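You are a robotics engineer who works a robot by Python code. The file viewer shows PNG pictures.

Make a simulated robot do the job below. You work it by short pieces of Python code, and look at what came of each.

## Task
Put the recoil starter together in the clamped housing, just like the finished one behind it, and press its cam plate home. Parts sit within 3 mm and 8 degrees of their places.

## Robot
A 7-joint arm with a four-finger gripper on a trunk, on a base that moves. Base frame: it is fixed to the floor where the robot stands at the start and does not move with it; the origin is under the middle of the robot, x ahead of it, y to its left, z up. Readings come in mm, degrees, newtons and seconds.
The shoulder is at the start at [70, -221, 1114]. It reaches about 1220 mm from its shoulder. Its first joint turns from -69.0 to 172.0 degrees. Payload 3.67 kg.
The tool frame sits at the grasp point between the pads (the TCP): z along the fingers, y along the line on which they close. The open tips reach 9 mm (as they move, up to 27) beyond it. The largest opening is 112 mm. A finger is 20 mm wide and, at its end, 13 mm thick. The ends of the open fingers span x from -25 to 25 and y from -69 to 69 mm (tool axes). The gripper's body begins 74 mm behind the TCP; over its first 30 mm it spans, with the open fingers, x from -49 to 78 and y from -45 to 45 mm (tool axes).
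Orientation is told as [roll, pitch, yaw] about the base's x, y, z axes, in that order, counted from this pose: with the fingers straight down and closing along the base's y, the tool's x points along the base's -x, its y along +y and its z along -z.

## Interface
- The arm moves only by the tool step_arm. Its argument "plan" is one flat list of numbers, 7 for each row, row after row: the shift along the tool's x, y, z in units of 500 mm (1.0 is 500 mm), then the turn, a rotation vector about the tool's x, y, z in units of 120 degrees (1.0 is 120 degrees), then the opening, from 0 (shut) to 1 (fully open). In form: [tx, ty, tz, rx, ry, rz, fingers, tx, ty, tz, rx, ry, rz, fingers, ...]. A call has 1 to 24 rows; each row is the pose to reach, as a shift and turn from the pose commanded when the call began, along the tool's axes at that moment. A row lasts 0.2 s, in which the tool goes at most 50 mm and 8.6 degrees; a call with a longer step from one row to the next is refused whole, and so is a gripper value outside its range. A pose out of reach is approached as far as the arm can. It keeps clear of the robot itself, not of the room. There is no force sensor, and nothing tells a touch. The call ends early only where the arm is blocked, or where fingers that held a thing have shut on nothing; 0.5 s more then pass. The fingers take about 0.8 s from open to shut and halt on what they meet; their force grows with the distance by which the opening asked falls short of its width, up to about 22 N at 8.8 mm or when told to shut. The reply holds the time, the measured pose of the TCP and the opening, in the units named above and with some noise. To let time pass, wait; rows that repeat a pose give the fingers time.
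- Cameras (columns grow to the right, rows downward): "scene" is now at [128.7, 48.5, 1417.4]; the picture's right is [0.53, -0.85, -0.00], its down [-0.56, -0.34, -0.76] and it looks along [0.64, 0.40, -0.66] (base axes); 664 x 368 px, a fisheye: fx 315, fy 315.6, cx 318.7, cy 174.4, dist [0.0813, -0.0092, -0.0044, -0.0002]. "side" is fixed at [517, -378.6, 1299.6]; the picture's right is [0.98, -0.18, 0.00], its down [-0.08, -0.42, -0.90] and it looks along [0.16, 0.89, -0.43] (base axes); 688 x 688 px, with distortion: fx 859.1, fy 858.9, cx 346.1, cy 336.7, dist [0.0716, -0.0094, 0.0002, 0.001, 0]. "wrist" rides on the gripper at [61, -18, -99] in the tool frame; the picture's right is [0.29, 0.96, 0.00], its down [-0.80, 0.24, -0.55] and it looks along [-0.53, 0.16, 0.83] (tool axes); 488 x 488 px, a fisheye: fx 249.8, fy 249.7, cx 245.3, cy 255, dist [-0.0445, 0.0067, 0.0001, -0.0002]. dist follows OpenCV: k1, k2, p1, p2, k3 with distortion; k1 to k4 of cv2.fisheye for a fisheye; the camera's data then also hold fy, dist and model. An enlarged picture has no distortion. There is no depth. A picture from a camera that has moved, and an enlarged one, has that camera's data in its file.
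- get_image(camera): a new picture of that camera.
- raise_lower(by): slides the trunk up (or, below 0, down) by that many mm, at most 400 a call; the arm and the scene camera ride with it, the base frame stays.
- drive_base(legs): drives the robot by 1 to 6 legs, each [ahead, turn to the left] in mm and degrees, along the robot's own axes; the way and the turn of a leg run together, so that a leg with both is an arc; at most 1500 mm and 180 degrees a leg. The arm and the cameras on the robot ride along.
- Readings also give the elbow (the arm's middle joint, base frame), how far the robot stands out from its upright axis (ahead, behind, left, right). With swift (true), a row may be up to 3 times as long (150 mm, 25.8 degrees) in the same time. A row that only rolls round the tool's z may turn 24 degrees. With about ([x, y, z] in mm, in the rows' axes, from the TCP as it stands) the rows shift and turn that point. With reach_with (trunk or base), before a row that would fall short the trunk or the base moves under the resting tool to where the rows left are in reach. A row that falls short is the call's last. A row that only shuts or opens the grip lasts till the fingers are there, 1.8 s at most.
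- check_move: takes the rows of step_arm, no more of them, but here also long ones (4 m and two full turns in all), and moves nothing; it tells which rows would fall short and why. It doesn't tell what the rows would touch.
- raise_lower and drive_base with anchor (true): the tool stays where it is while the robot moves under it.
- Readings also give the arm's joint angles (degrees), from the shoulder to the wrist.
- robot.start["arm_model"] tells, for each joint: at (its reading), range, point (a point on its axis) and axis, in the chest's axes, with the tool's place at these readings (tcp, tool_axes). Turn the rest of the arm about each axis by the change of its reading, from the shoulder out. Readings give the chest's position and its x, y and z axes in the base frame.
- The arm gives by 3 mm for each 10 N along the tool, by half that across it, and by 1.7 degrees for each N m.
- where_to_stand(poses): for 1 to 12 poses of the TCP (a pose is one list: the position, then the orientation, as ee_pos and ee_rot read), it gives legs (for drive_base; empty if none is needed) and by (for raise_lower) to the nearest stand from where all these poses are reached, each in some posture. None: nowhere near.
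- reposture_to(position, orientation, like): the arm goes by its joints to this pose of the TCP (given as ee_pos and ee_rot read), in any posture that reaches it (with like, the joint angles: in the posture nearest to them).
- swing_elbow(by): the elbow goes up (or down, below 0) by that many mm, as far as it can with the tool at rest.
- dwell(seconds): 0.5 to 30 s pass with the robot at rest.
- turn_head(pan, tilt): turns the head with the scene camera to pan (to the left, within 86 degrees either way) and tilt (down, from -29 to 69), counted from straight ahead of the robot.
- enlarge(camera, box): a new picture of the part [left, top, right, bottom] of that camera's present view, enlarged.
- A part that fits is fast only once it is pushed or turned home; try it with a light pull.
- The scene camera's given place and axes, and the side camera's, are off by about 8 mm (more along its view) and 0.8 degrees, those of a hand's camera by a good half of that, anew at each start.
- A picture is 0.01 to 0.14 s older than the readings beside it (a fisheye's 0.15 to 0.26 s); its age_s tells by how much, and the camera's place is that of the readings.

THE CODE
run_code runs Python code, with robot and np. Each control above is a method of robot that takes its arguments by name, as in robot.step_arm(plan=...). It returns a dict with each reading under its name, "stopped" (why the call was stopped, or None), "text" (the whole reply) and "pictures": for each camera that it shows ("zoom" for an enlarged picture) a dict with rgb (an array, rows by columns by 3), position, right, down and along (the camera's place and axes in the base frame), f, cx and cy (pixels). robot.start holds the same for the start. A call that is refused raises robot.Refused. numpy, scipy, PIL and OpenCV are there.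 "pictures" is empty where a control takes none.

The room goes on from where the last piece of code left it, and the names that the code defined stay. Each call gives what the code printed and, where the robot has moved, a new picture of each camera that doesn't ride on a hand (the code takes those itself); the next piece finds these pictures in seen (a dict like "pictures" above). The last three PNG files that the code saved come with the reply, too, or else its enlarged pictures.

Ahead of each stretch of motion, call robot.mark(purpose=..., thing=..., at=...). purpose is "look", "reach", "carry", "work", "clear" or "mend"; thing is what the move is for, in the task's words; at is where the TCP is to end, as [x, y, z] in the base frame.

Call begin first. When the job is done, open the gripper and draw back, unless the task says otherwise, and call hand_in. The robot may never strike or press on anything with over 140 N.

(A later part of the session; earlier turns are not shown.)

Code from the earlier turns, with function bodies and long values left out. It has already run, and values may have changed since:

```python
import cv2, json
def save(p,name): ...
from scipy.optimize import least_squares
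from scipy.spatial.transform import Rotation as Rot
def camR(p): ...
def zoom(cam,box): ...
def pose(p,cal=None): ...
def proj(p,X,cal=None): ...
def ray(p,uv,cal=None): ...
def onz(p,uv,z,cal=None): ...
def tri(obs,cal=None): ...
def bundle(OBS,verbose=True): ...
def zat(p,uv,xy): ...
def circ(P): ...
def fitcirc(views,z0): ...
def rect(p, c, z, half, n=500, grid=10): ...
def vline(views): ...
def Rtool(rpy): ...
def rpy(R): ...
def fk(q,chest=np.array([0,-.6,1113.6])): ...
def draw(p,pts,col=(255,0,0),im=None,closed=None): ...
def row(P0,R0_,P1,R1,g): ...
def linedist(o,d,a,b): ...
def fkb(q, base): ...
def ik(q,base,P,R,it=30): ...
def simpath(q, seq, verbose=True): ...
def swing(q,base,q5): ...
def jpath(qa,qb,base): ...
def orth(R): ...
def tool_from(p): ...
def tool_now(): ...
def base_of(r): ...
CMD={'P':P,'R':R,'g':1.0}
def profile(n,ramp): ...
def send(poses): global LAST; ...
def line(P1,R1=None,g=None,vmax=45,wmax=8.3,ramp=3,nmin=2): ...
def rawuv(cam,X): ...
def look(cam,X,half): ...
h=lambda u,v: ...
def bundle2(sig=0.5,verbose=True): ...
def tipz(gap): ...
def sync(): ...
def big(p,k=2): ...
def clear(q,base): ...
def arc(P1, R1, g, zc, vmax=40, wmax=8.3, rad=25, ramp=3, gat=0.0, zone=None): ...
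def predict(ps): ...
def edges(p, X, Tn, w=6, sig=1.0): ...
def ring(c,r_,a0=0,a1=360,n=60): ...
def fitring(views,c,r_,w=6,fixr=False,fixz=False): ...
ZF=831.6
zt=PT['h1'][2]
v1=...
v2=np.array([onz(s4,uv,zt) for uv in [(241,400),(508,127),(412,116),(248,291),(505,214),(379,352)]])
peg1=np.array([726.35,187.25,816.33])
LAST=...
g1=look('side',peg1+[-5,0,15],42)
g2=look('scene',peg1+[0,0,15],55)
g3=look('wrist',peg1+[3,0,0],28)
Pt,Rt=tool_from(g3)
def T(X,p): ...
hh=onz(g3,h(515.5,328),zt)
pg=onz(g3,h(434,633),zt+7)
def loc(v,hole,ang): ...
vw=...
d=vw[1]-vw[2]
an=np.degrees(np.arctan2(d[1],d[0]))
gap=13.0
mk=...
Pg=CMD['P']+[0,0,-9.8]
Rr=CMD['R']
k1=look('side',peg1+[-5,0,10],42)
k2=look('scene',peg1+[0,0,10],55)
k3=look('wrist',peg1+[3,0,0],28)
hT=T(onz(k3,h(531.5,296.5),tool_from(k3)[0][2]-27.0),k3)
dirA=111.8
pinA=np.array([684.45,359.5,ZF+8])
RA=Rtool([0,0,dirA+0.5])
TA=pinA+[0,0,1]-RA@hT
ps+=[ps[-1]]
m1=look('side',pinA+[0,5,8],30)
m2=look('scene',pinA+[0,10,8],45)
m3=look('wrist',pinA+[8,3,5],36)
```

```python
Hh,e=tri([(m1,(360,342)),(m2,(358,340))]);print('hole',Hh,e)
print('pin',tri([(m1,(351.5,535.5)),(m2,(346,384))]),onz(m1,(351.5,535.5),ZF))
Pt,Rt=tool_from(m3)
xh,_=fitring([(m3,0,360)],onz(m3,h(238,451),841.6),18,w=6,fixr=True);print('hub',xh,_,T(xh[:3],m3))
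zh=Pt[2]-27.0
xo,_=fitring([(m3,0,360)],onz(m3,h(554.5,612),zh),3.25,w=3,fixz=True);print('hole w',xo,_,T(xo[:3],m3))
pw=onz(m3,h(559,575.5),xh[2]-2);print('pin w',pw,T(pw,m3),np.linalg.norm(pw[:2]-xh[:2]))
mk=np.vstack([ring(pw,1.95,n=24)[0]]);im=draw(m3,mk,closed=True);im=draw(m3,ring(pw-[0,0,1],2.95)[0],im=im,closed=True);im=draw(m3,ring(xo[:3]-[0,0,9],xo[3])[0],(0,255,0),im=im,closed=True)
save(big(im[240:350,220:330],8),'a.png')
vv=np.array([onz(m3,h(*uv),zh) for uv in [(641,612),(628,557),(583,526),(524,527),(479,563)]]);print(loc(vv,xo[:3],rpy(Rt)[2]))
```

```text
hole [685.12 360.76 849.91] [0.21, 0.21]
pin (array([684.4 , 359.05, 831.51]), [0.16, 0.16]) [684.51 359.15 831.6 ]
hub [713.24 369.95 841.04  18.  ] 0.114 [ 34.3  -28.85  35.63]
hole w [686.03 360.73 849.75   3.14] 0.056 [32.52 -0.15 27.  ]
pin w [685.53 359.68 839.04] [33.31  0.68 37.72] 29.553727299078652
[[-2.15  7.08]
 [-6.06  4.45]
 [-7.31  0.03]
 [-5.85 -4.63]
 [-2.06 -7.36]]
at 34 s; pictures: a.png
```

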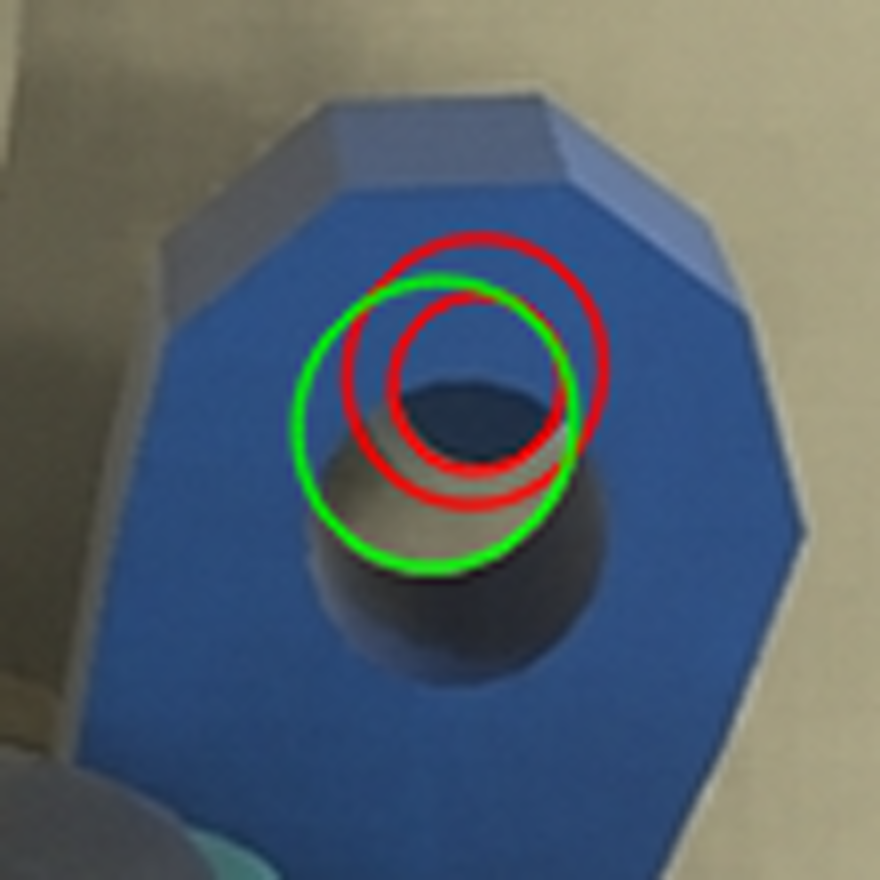

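```python
Pn=CMD['P']+[-0.6,-1.25,-0.6]
r=send([(Pn,RA,0.0),(Pn,RA,0.0)])
m1=look('side',pinA+[0,5,8],30);m2=look('scene',pinA+[0,10,8],45);m3=look('wrist',pinA+[8,3,5],36)
def holeview(m3,cz=(712.3,370.7)):
    Pt,Rt=tool_from(m3)
    xh,e1=fitring([(m3,0,360)],[cz[0],cz[1],841.4],18,w=12,fixr=True)
    xo,e2=fitring([(m3,0,360)],Pt+Rt@hT,3.2,w=4,fixz=True)
    print('hub',xh,e1,T(xh[:3],m3),'\nhole',xo,e2,T(xo[:3],m3))
    u=np.round(proj(m3,xo[:3])).astype(int)
    pc=np.r_[xo[:2],xh[2]-2]
    k=8;crop=big(m3['rgb'][u[1]-55:u[1]+45,u[0]-50:u[0]+50],k)
    for rr,dz in ((1.95,0),(2.95,1)):
        uv=(proj(m3,ring(pc-[0,0,dz],rr)[0])-[u[0]-50,u[1]-55]+.5)*k-.5
        cv2.polylines(crop,[np.round(uv).astype(np.int32)],True,(255,0,0),1,cv2.LINE_AA)
    return crop,xh,xo
crop,xh,xo=holeview(m3)
save(m1,'a.png');save(m2,'b.png');save(crop,'c.png')
```

```text
t 34.4 cmd [671.39 388.31 878.03] [  0.    0.  112.3] | cam [673.02 389.41 877.83] [  0.15  -0.07 112.18] | read [670.9, 388.7, 878.4] [0.2, -0.1, 112.4] gap 4.2
  q [126.9, -5.4, 33.1, 87.4, -31.5, -47.8, -43.1] elbow [520.8, 43.1, 1400.6] chest z 1113.8 clr 146
hub [712.4  369.33 841.98  18.  ] 0.117 [ 33.51 -28.98  35.72] 
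hole [685.4  359.32 850.76   3.11] 0.085 [32.57 -0.18 27.03]
at 34 s; pictures: scene, side, a.png, b.png, c.png
```

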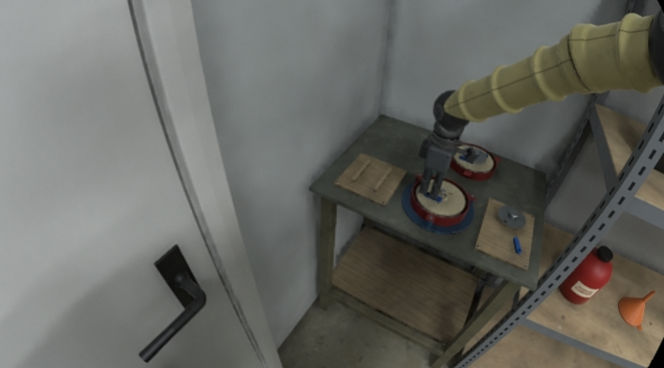

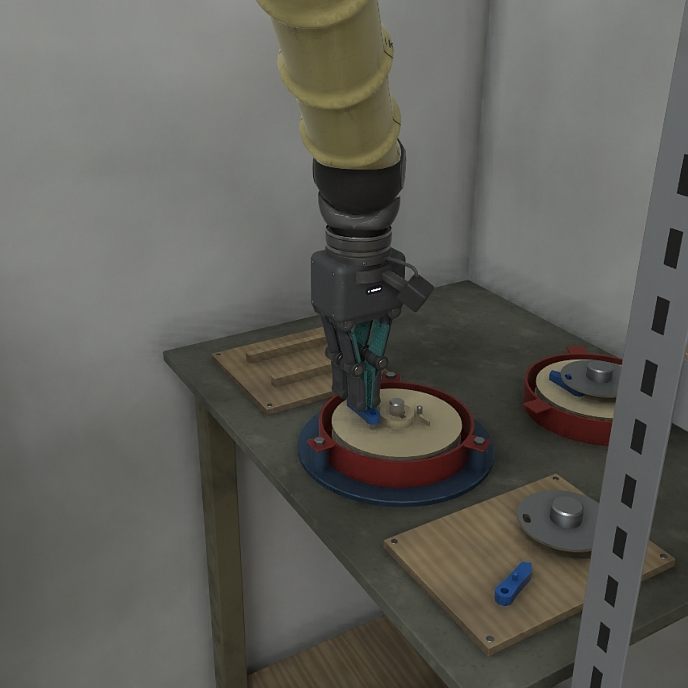

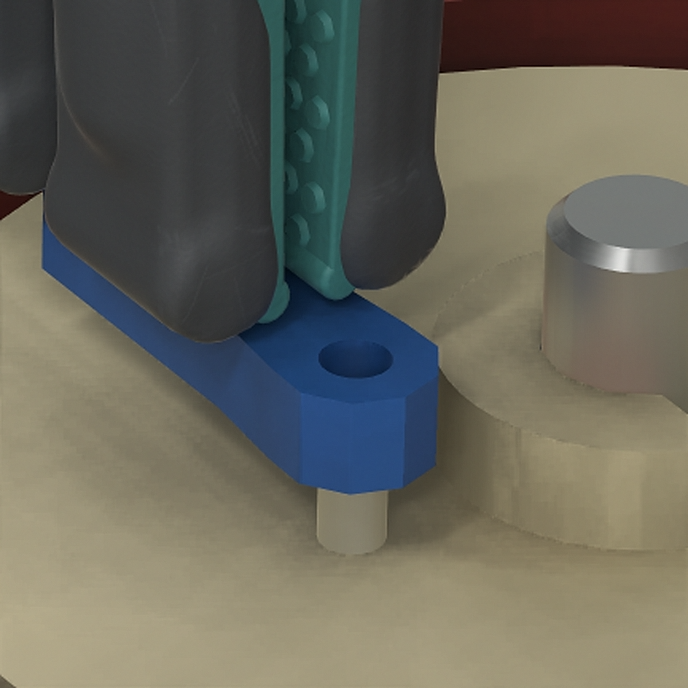

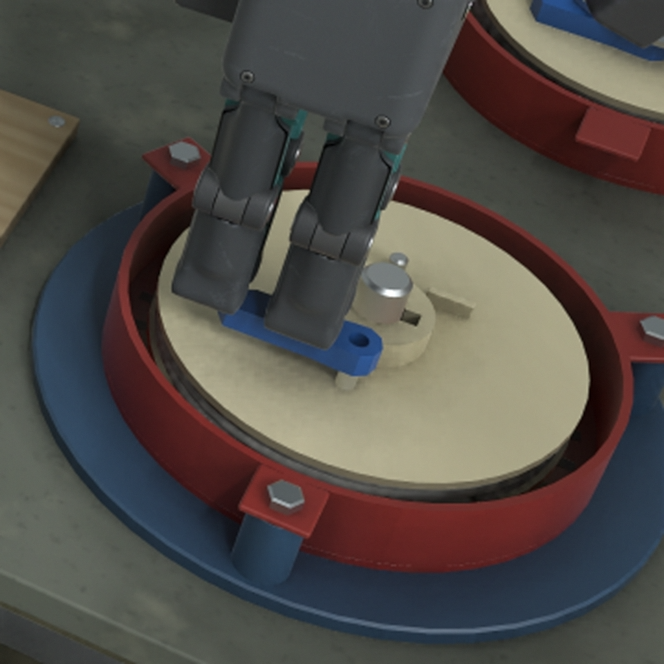

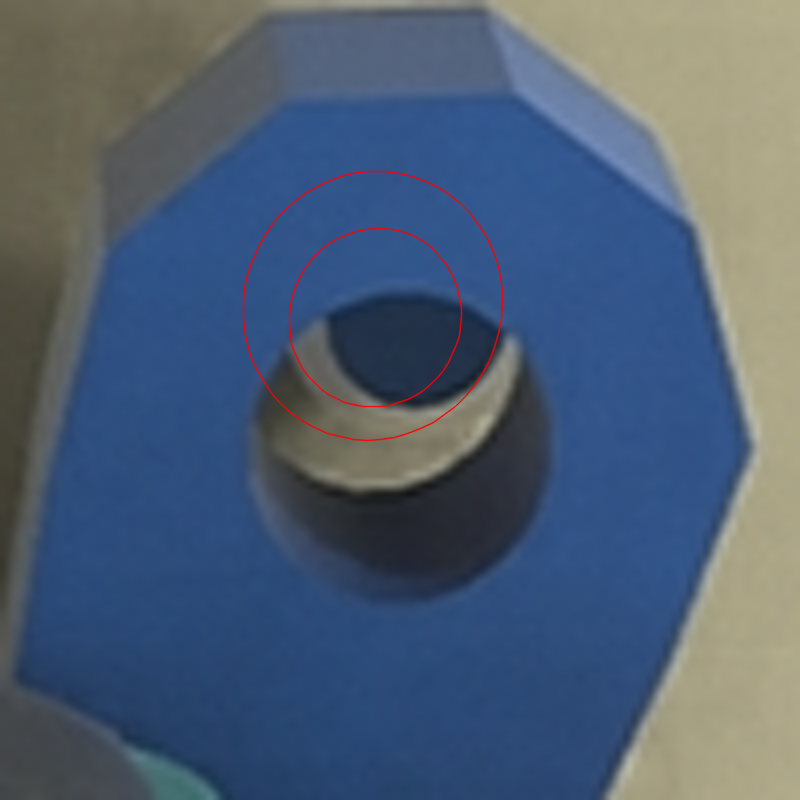

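```python
import time
time.sleep(0.4)
m1=look('side',pinA+[0,5,8],30);m2=look('scene',pinA+[0,10,8],45);m3=look('wrist',pinA+[8,3,5],36)
crop,xh,xo=holeview(m3)
print(proj(m1,[684.51,359.15,849.3]))
save(m1,'a.png');save(crop,'c.png')
```

```text
hub [712.4  369.32 841.99  18.  ] 0.102 [ 33.52 -28.98  35.72] 
hole [685.4  359.33 850.76   3.11] 0.087 [32.56 -0.18 27.03]
[355.66 360.23]
at 34 s; pictures: a.png, c.png
```

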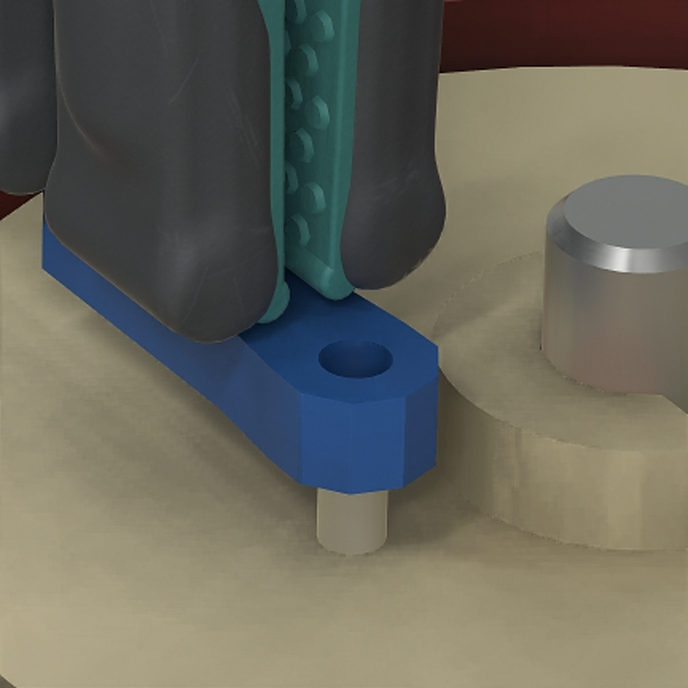

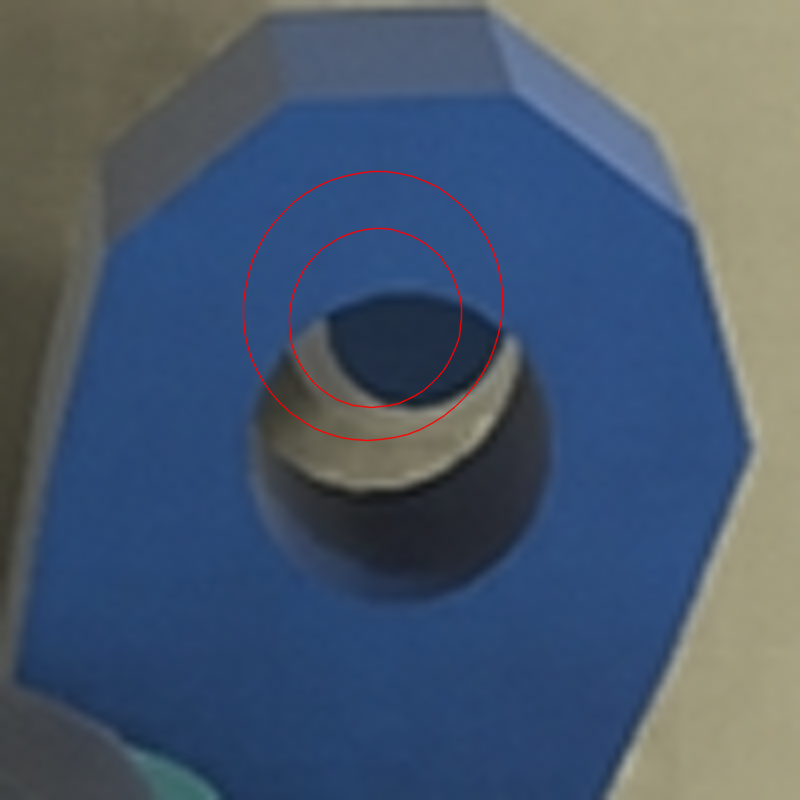

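```python
ps=line(CMD['P']+[0,0,-8.6],vmax=2.2,ramp=1.5);ps+=[ps[-1],ps[-1]]
r=send(ps)
m1=look('side',pinA+[0,5,8],30);m2=look('scene',pinA+[0,10,8],45);m3=look('wrist',pinA+[8,3,5],36)
save(m1,'a.png');save(m2,'b.png');save(big(m3),'c.png')
```

```text
t 36.1 cmd [671.39 388.31 869.43] [  0.    0.  112.3] | cam [672.84 388.33 869.56] [  0.24   0.02 112.28] | read [671.6, 388.7, 868.9] [0.2, -0.1, 112.4] gap 4.2
  q [126.3, -5.7, 32.8, 87.3, -31.7, -47.3, -43.0] elbow [525.9, 46.2, 1393.5] chest z 1113.8 clr 146
at 36 s; pictures: scene, side, a.png, b.png, c.png
```

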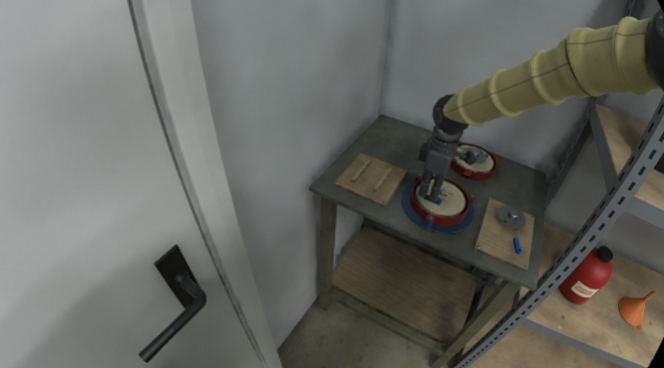

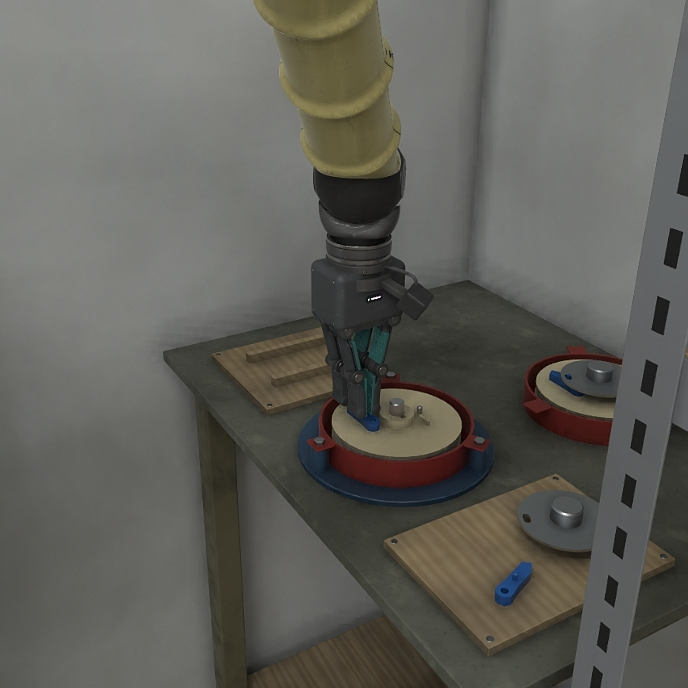

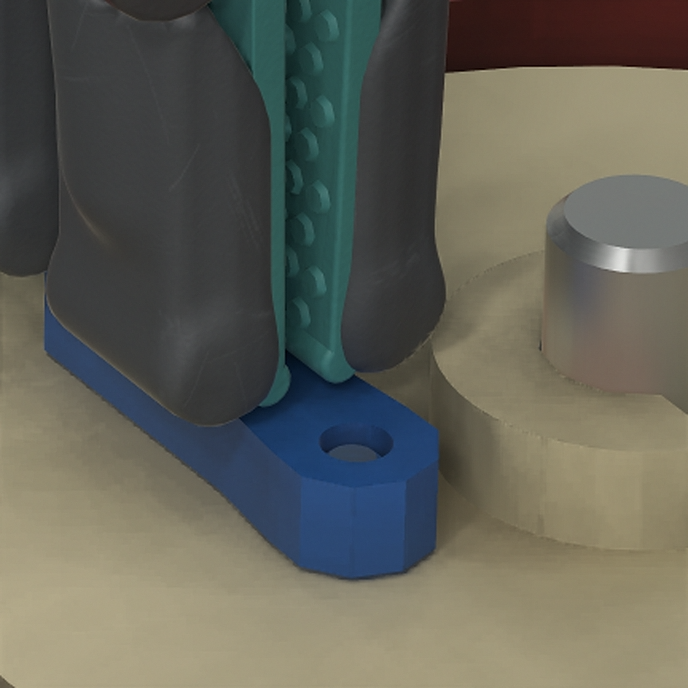

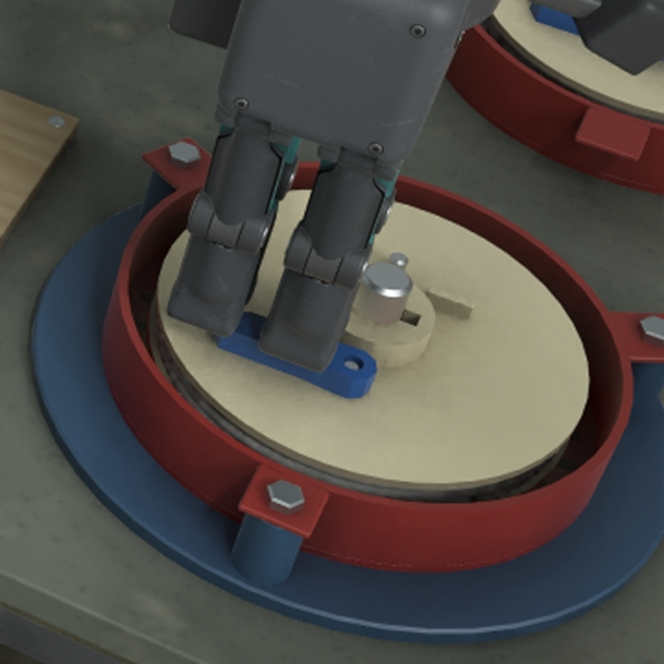

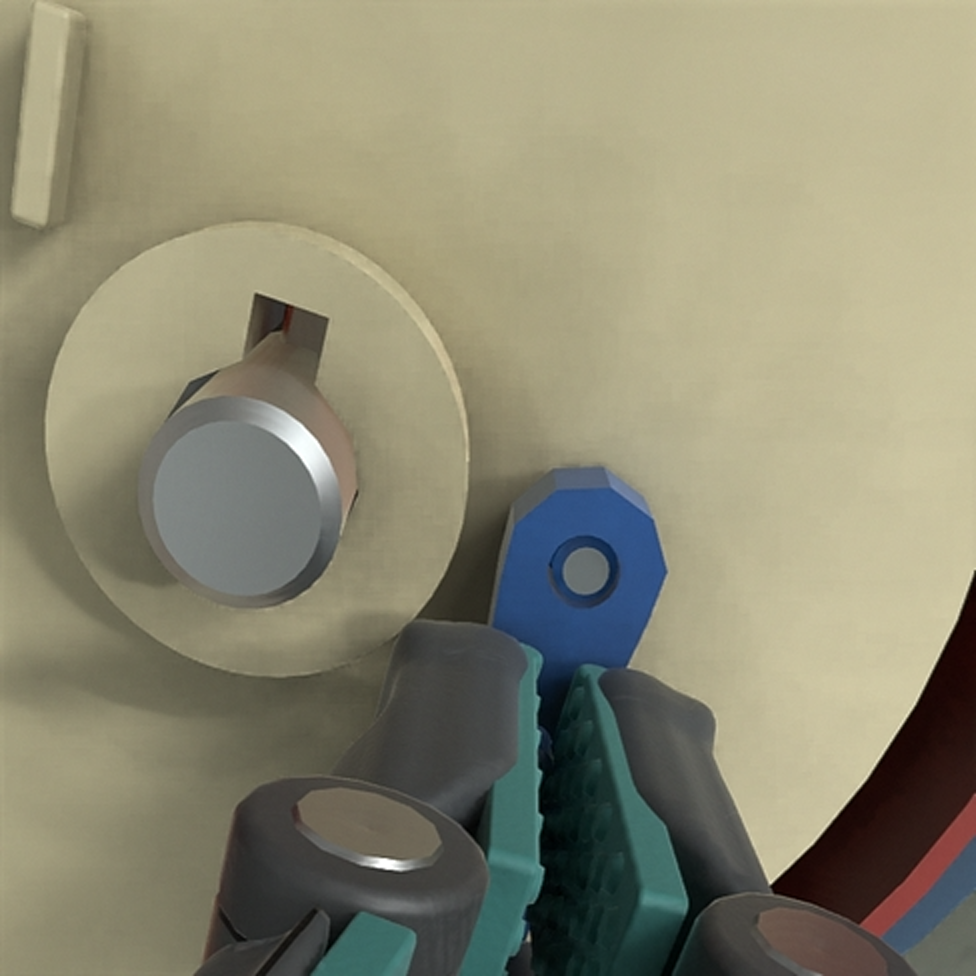

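```python
B=base_of(LAST)
def swivel(q,B):
    pts=fkb(q,B)[2];S,E,W=pts[1],pts[3],pts[5];n=(W-S)/np.linalg.norm(W-S);e=E-S;e=e-n*(e@n)
    upv=np.array([0,0,1.])-n*n[2];upv/=np.linalg.norm(upv);return np.degrees(np.arctan2(e@np.cross(n,upv),e@upv))
QS=[[116.4,9.3,92.9,107.6,116.7,88.9,-59.2],[105.0,-6.7,67.3,64.7,114.7,75.4,17.1],[102.5,-7.5,66.1,63.6,113.3,73.5,17.0],[115.4,-16.8,41.6,63.6,144.6,60.3,5.2],[125.1,0.8,37.8,84.9,140.6,54.0,70.1],[121.4,0.6,37.0,84.6,138.6,51.2,69.4],[126.3,2.1,39.1,84.8,141.1,56.1,68.0],[141.2,1.6,16.3,104.3,-18.1,-39.6,-141.4],[134.2,0.1,14.9,104.3,-20.3,-32.4,-139.5],[126.8,-5.5,33.1,87.1,-31.5,-48.0,-43.1],LAST['joint angles']]
print([round(swivel(q,B),1) for q in QS])
def ikw(q,base,P,R,w,it=30):
    q=np.array(q,float);Wi=np.diag(1/np.array(w,float))
    for k in range(it):
        p,r_,pts,ax=fkb(q,base)
        e=np.r_[(np.array(P)-p)/1000,Rot.from_matrix(R@r_.T).as_rotvec()*.3]
        if np.linalg.norm(e)<1e-5:break
        J=np.vstack([np.cross(ax,p-pts).T/1000,ax.T*.3])
        q=q+np.degrees(Wi@J.T@np.linalg.solve(J@Wi@J.T+1e-7*np.eye(6),e))
    return q
def simw(qa,qb,w):
    pa,ra,_,_=fkb(qa,B);pb,rb,_,_=fkb(qb,B);rv=Rot.from_matrix(rb@ra.T).as_rotvec();q=qa
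    for t in np.linspace(0,1,15)[1:]: q=ikw(q,B,pa+(pb-pa)*t,Rot.from_rotvec(rv*t).as_matrix()@ra,w)
    return q
for w in ([1]*7,[1,1,1,1,1,1,.1],[1,1,1,1,.3,.3,.3],[1,1,1,1,.1,.1,.1],[1,1,.3,.3,.1,.1,.1]):
    print(w,[round(swivel(simw(QS[i],QS[i+1],w),B)-swivel(QS[i+1],B),1) for i in (0,1,3,4,5,7,8)])
q2_,e=ik([133,0,5,99,-10,-35,0],B,(767.6,146.7,853),Rtool([0,0,40.6]))
for q5 in (10,0,-10,-20,-30,-40):
    q=swing(q2_,B,q5);print(np.round(q),round(swivel(q,B)),np.round(fkb(q,B)[2][3]),round(clear(q,B)))
q3_,e=ik([133,0,5,99,-10,-35,80],B,(825,196,853),Rtool([0,0,-68]))
for q5 in (10,0,-10,-20,-30,-40):
    q=swing(q3_,B,q5);print(np.round(q),round(swivel(q,B)),np.round(fkb(q,B)[2][3]),round(clear(q,B)))
```

```text
[np.float64(73.3), np.float64(61.6), np.float64(61.8), np.float64(30.5), np.float64(30.5), np.float64(31.2), np.float64(31.7), np.float64(11.4), np.float64(10.7), np.float64(22.9), np.float64(22.8)]
[1, 1, 1, 1, 1, 1, 1] [np.float64(0.1), np.float64(-0.2), np.float64(-16.4), np.float64(-0.4), np.float64(0.4), np.float64(-0.6), np.float64(-33.5)]
[1, 1, 1, 1, 1, 1, 0.1] [np.float64(10.4), np.float64(-0.2), np.float64(-3.2), np.float64(-0.7), np.float64(0.1), np.float64(-0.3), np.float64(-13.3)]
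[1, 1, 1, 1, 0.3, 0.3, 0.3] [np.float64(8.1), np.float64(-0.1), np.float64(-10.0), np.float64(-0.6), np.float64(0.0), np.float64(-0.3), np.float64(-26.3)]
[1, 1, 1, 1, 0.1, 0.1, 0.1] [np.float64(11.5), np.float64(-0.1), np.float64(-5.2), np.float64(-0.7), np.float64(-0.2), np.float64(0.1), np.float64(-18.8)]
[1, 1, 0.3, 0.3, 0.1, 0.1, 0.1] [np.float64(-0.8), np.float64(-1.3), np.float64(-11.3), np.float64(-1.5), np.float64(1.1), np.float64(-0.4), np.float64(-16.4)]
[134.  -8.   0. 100.  10. -35. -21.] -6 [ 484.   37. 1447.] 43
[134.  -4.   4. 100.   0. -35. -13.] 0 [ 500.    6. 1449.] 43
[134.  -0.   8. 100. -10. -35.  -5.] 6 [ 517.  -26. 1447.] 43
[133.   4.  12. 100. -20. -36.   3.] 12 [ 533.  -58. 1442.] 41
[132.   9.  17. 100. -30. -38.  10.] 18 [ 551.  -93. 1432.] 27
[130.  14.  22. 100. -40. -41.  18.] 25 [ 569. -129. 1416.] 13
[129. -10.  -0.  87.  10. -42.  90.] -6 [ 505.   59. 1407.] 86
[129.  -6.   4.  87.   0. -42.  97.] 0 [ 522.   30. 1409.] 79
[128.  -1.   9.  87. -10. -42. 104.] 7 [ 540.   -3. 1407.] 58
[127.   3.  15.  87. -20. -43. 111.] 14 [ 558.  -37. 1400.] 37
[126.   8.  20.  87. -30. -45. 118.] 21 [ 575.  -69. 1389.] 16
[124.  12.  27.  87. -40. -49. 124.] 29 [ 595. -106. 1370.] -5
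at 36 s; pictures: none, as the robot has not moved
```

```python
dir2=40.6;u2_=np.array([np.cos(np.radians(dir2)),np.sin(np.radians(dir2)),0])
peg2=np.array([755.87,136.55,816.33]);T2=peg2+15.5*u2_+[0,0,26.9];R2=Rtool([0,0,dir2])
go=12.6/112
robot.mark(purpose='clear',thing='first pawl',at=[float(CMD['P'][0]),float(CMD['P'][1]),900.])
r=send([(CMD['P'].copy(),RA,go)])
robot.mark(purpose='reach',thing='second pawl, by its peg',at=[float(v) for v in T2])
mid=CMD['P']*.28+T2*.72;mid[2]=900
ps=arc(mid,Rtool([0,0,112.3*.28+dir2*.72]),go,900,vmax=35,rad=14,ramp=2.5)
q,c=predict(ps);r=send(ps)
print('swivel',swivel(r['joint angles'],B))
ps=arc(T2+[0,0,9.8],R2,go,900,vmax=25,rad=25,ramp=2);q,c=predict(ps)
n1=look('side',[712,371,840],65);n2=look('scene',[712,371,840],70)
save(n1,'a.png');save(n2,'b.png')
```

```text
t 36.7 cmd [671.39 388.31 869.43] [  0.    0.  112.3] | cam [673.02 388.28 869.9 ] [  0.24   0.07 112.24] | read [671.8, 388.6, 869.3] [0.1, 0.1, 112.3] gap 12.8
  q [126.3, -5.7, 32.8, 87.2, -31.7, -47.3, -43.0] elbow [521.0, 49.1, 1392.1] chest z 1113.9 clr 146
pred q [136.   1.  17.  98. -19. -41. -12.] clr [147, 148, 144, 140, 136, 132, 121, 108, 99, 96] err 0.0
t 39.2 cmd [740.69 214.31 900.  ] [ 0.    0.   60.68] | cam [743.34 215.49 899.74] [-0.07 -0.15 60.37] | read [741.1, 217.4, 898.6] [-0.1, -0.2, 60.6] gap 12.8
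  q [135.6, 0.5, 17.1, 97.7, -19.1, -40.7, -12.0] elbow [508.4, -31.6, 1464.7] chest z 1114.3 clr 97
swivel 12.21271806044577
pred q [133.   2.  10. 100. -14. -35.  -1.] clr [93, 83, 68, 50, 43, 43, 43] err 0.0
at 39 s; pictures: scene, side, a.png, b.png
```

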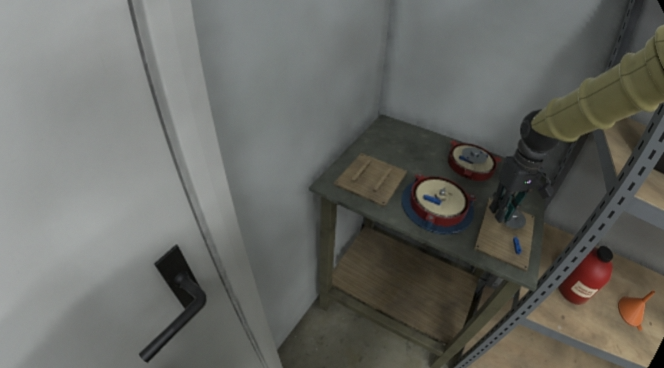

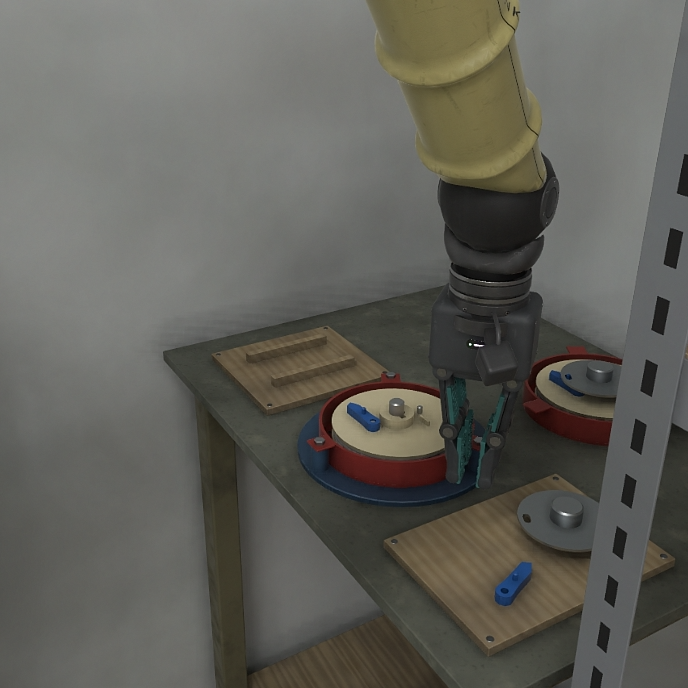

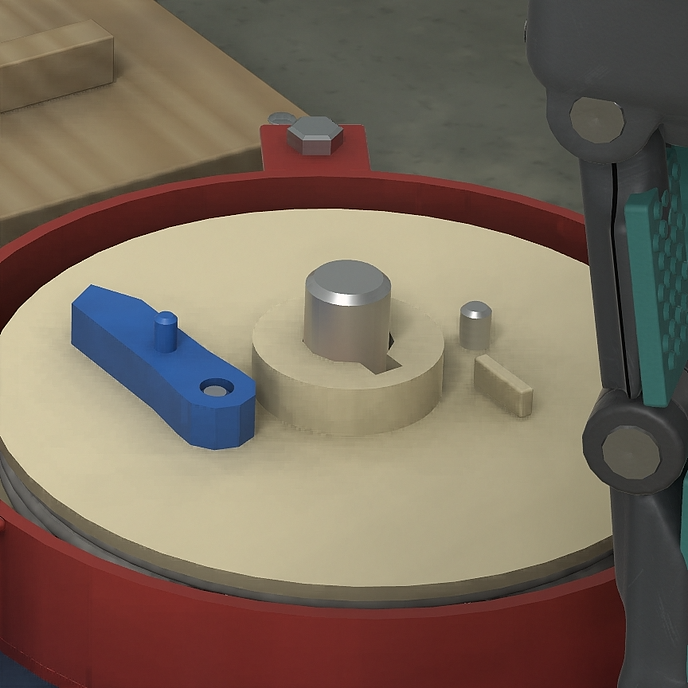

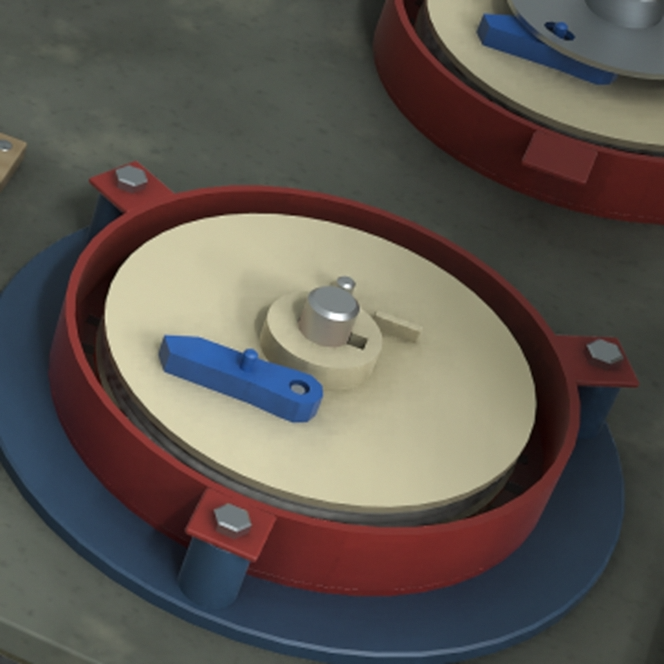

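```python
ps+=[ps[-1]];r=send(ps)
g1=look('side',peg2+[0,0,15],42);g3=look('wrist',peg2-3*u2_,28)
save(g1,'a.png');save(big(g3),'c.png')
vA=np.array([onz(n1,uv,ZF+9) for uv in [(217,387),(91,285),(72,304),(143,300)]]);print(vA)
for i,(a_,b_) in enumerate([(44,-1),(40,6),(34,-6)]):
    d=vA[i+1]-vA[0];print(np.degrees(np.arctan2(d[1],d[0])-np.arctan2(b_,a_)))
print('pinB',tri([(n1,(476,306)),(n2,(345,281))]),onz(n1,(475.5,341.5),ZF),'pegA',tri([(n1,(165,315)),(n2,(251,353))]),'post',tri([(n1,(348,278)),(n2,(333,301))]))
```

```text
t 40.9 cmd [767.64 146.64 853.03] [ 0.   0.  40.6] | cam [770.07 147.22 852.92] [ 0.27 -0.22 40.19] | read [769.1, 145.6, 852.5] [0.3, -0.1, 40.4] gap 12.8
  q [133.4, 1.7, 9.7, 99.6, -13.9, -35.2, -1.8] elbow [523.4, -43.4, 1446.1] chest z 1114.3 clr 42
[[684.85 359.16 840.6 ]
 [668.85 399.97 840.6 ]
 [663.95 393.51 840.6 ]
 [677.58 392.68 840.6 ]]
112.70631751920305
112.791220545964
112.24041994599824
pinB (array([740.22, 381.78, 839.01]), [0.3, 0.3]) [740.53 381.46 831.6 ] pegA (array([678.04, 374.97, 847.32]), [0.2, 0.2]) post (array([711.98, 370.84, 854.28]), [0.22, 0.22])
at 41 s; pictures: scene, side, a.png, c.png
```

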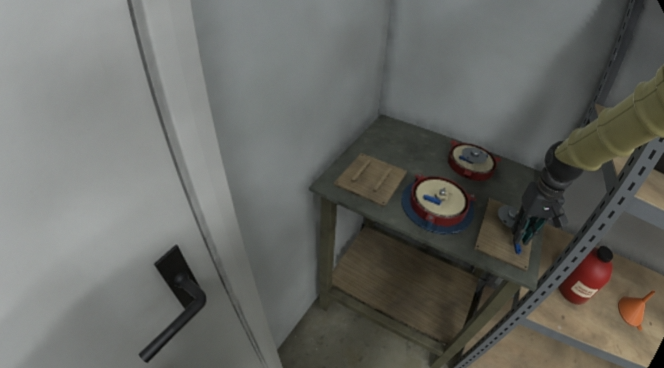

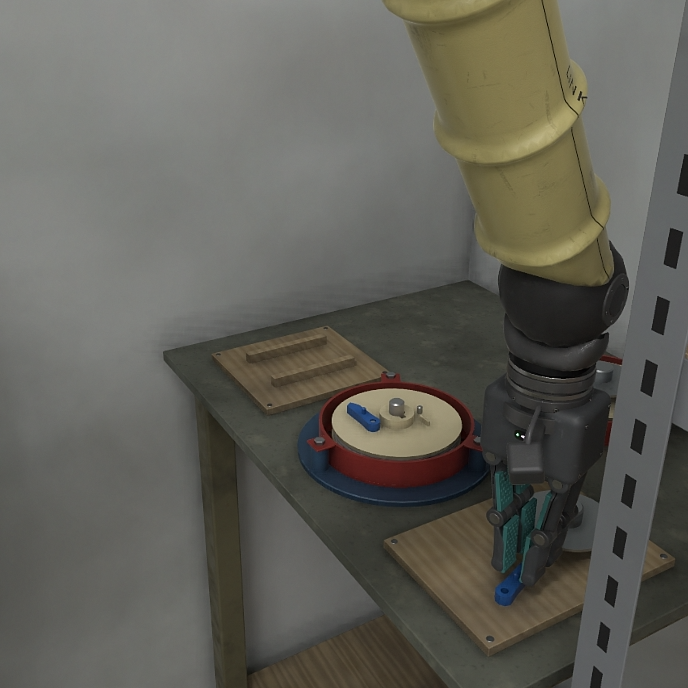

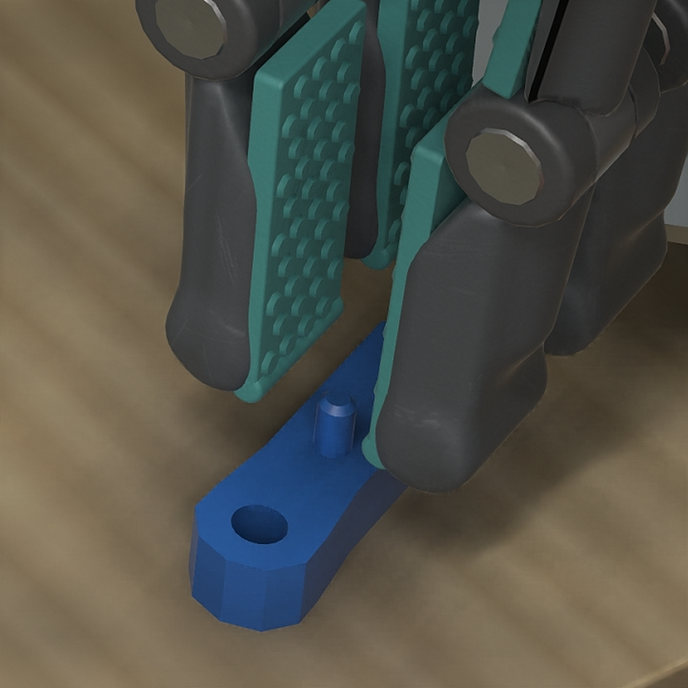

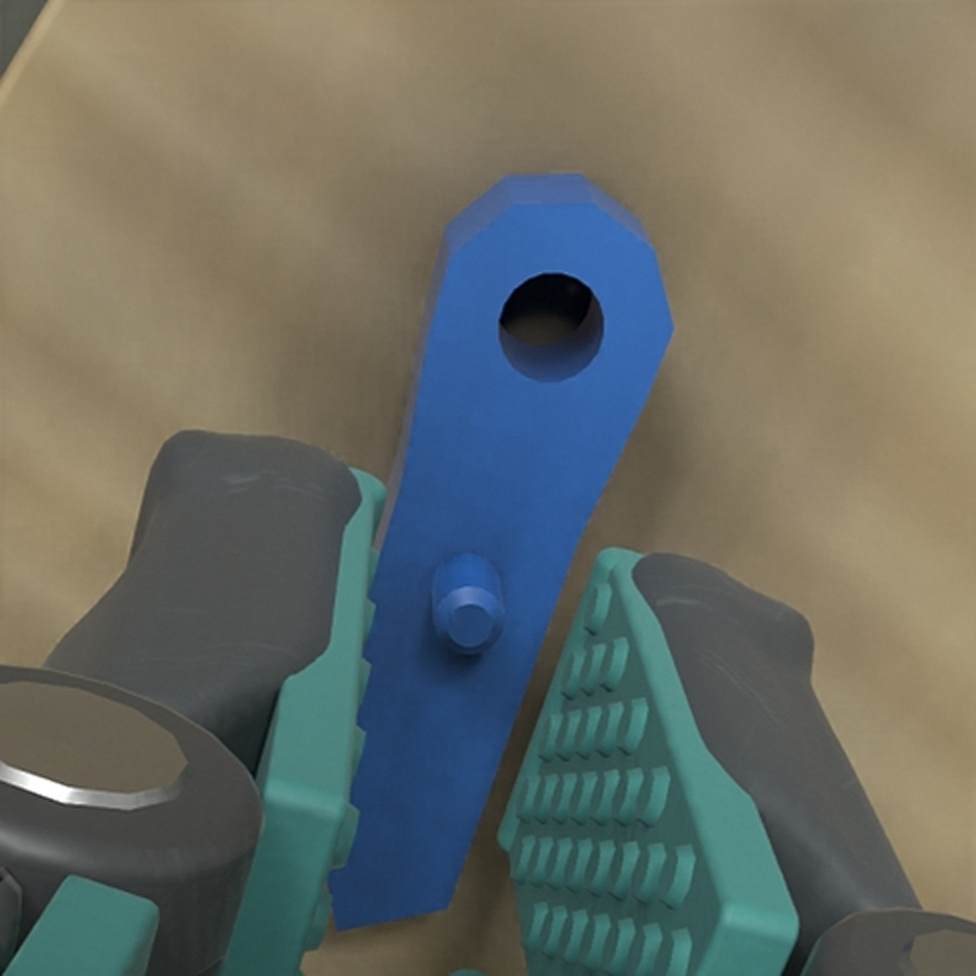

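```python
PAWL=np.array([[0,0],[44,-1],[40,6],[-2.1,7.25],[-6.05,4.45],[-7.5,0],[-6.05,-4.45],[-2.1,-7.25]])
def fitpawl(p,uvs,idx,x0):
    def res(x):
        a=np.radians(x[3]);M=np.array([[np.cos(a),np.sin(a)],[-np.sin(a),np.cos(a)]])
        return (proj(p,np.c_[PAWL[idx]@M+x[:2],np.full(len(idx),x[2])])-np.array(uvs)).ravel()
    s=least_squares(res,x0);return s.x,np.abs(s.fun).max()
x,e=fitpawl(g3,[h(*uv) for uv in [(551.5,327),(338,930),(447,908),(674,327),(653,248),(590,202),(513,204),(448,254)]],list(range(8)),[743,125,816.3,40.6])
print(x,e);pgT=T(x[:3]+17*np.array([np.cos(np.radians(x[3])),np.sin(np.radians(x[3])),0]),g3);print(pgT,T(onz(g3,h(468,625),x[2]+7),g3))
Pt,Rt=tool_from(g3)
if abs(pgT[2]-36.7)<1.5 and abs(pgT[1])<2.5:
    dzz=(pgT[2]+36.7)/2-27.0
    Pg=CMD['P']+Rt@np.array([(pgT[0]-15.5)*.5,pgT[1],dzz]);print(Pg)
    ps=line(Pg,vmax=5,ramp=1.5);ps+=[(Pg,R2,go),(Pg,R2,0.0),(Pg,R2,0.0)]
    r=send(ps)
    k1=look('side',peg2+[0,0,10],42);k3=look('wrist',peg2-3*u2_,28)
    save(k1,'a.png');save(big(k3),'c.png')
```

```text
[743.63 126.99 814.    40.04] 0.9475246148105043
[16.4   1.38 38.87] [16.28  1.33 31.87]
at 41 s; pictures: none, as the robot has not moved
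```

```python
Pe=peg2-Rt@np.array([16.3,1.35,36.7]);print(Pe)
for sy,uv in ((1,(190,23)),(-1,(505,164))):
    t=np.array([25.9,sy*(6.4+13.25),tipz(12.8)-48]);X=Pe+Rt@t;print(proj(g1,X),uv,zat(g1,uv,X)-X)
print(fkb(LAST['joint angles'],base_of(LAST))[0],fkb([135.0,0.2,15.1,104.4,-20.0,-33.1,-139.7],base_of(LAST))[0])
```

```text
[769.2  145.81 853.08]
[194.63  15.65] (190, 23) [-0.4   0.17 -1.1 ]
[508.63 161.05] (505, 164) [-0.3   0.15 -0.48]
[767.31 145.44 852.14] [709.75 184.93 853.05]
at 41 s; pictures: none, as the robot has not moved
```

```python
Pg=CMD['P']+R2@np.array([0.3,1.15,9.2]);print(Pg)
ps=line(Pg,vmax=5,ramp=1.5);ps+=[(Pg,R2,go),(Pg,R2,0.0),(Pg,R2,0.0)]
r=send(ps)
k1=look('side',peg2+[0,0,10],42);k3=look('wrist',peg2-3*u2_,28)
save(k1,'a.png');save(big(k3),'c.png')
```

```text
[766.66 147.31 843.83]
t 42.1 cmd [766.66 147.31 843.83] [ 0.   0.  40.6] | cam [768.43 146.16 843.93] [ 0.28  0.06 40.26] | read [766.9, 146.1, 845.3] [0.2, 0.1, 40.5] gap 4.2
  q [132.7, 1.5, 9.6, 99.4, -13.9, -34.8, -1.7] elbow [526.6, -38.0, 1441.7] chest z 1114.3 clr 43
at 42 s; pictures: scene, side, a.png, c.png
```

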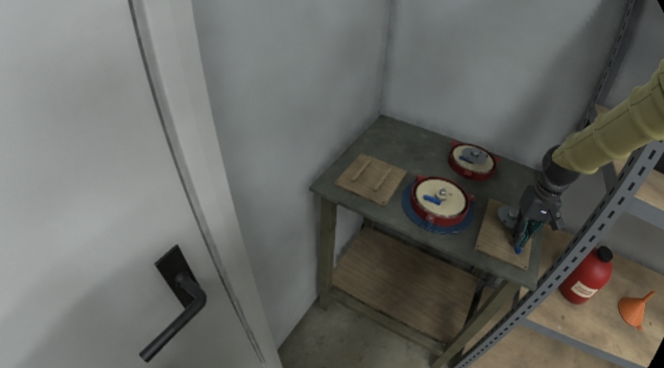

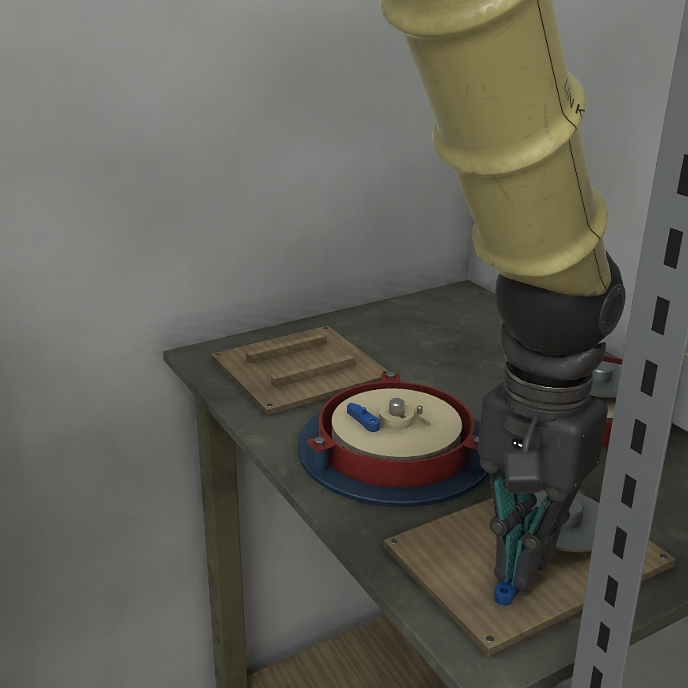

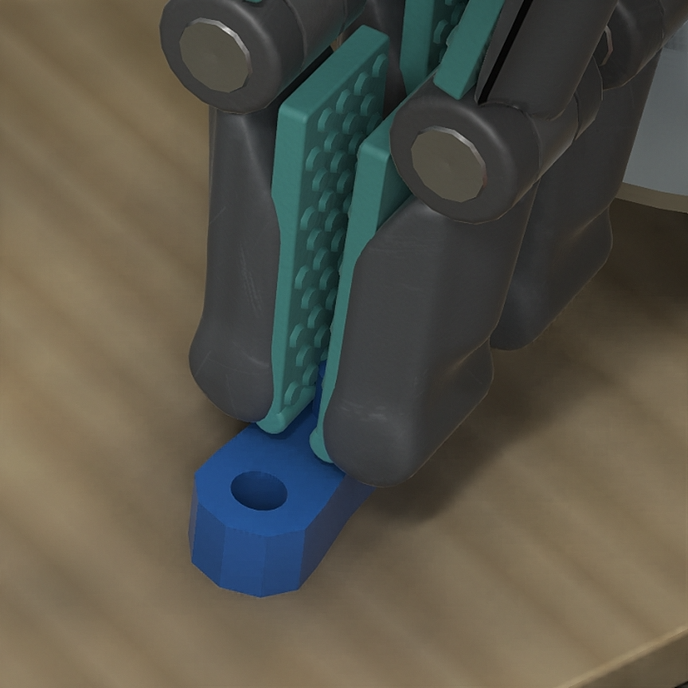

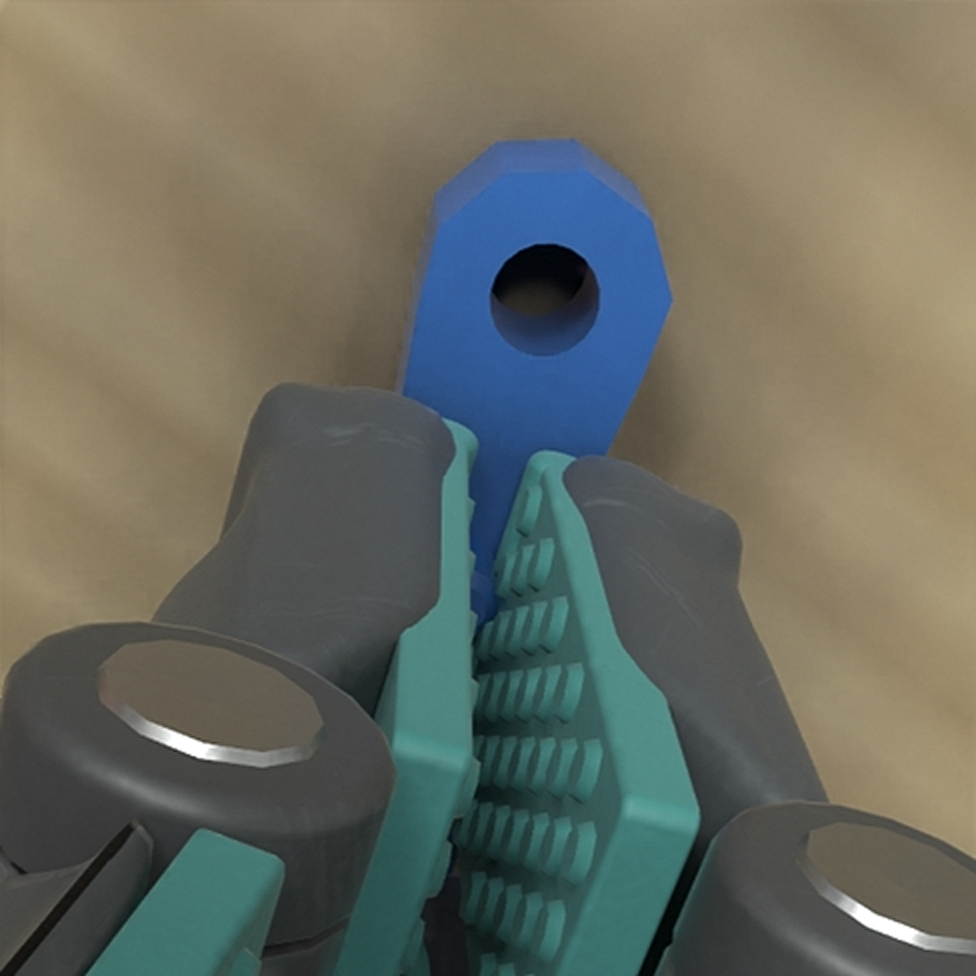

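```python
hT=T(onz(k3,h(545,299.5),tool_from(k3)[0][2]-27.0),k3);print('hole in tool',hT)
pinB=np.array([740.45,381.55,ZF+8])
RB=Rtool([0,0,-68.2+0.4]);TB=pinB+[0,0,1]-RB@hT;print(TB)
robot.mark(purpose='carry',thing='second pawl onto its pivot pin',at=[float(v) for v in TB])
ps=arc(TB+[-0.5,-0.7,12],RB,0.0,897,vmax=32,rad=12);ps+=[ps[-1],ps[-1]]
q,c=predict(ps);print(len(ps))
r=send(ps)
m1=look('side',pinB+[0,0,8],30);m2=look('scene',pinB+[0,-10,8],45);m3=look('wrist',pinB+[-8,-3,5],36)
crop,xh,xo=holeview(m3)
save(m1,'a.png');save(big(m3),'b.png');save(crop,'c.png')
```

```text
hole in tool [33.09 -0.09 27.03]
[753.04 350.95 867.63]
pred q [131. -23.   3.  82.  17. -48.  98.] clr [44, 44, 45, 64, 83, 100, 117, 133, 144, 155, 166, 178, 190, 202, 215, 227, 232, 232, 232, 232] err 0.0
20
t 46.2 cmd [752.54 350.25 879.63] [  0.    0.  -67.8] | cam [752.45 351.18 879.12] [  0.27   0.15 -68.03] | read [752.6, 350.3, 879.0] [0.3, 0.2, -68.0] gap 4.2
  q [129.6, -14.4, 13.3, 81.9, -1.8, -46.0, 110.3] elbow [477.4, 101.0, 1408.9] chest z 1113.9 clr 196
hub [711.85 371.43 840.87  18.  ] 0.046 [ 33.86 -30.26  38.2 ] 
hole [740.02 381.88 852.18   3.21] 0.007 [33.05 -0.17 27.03]
at 46 s; pictures: scene, side, a.png, b.png, c.png
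```

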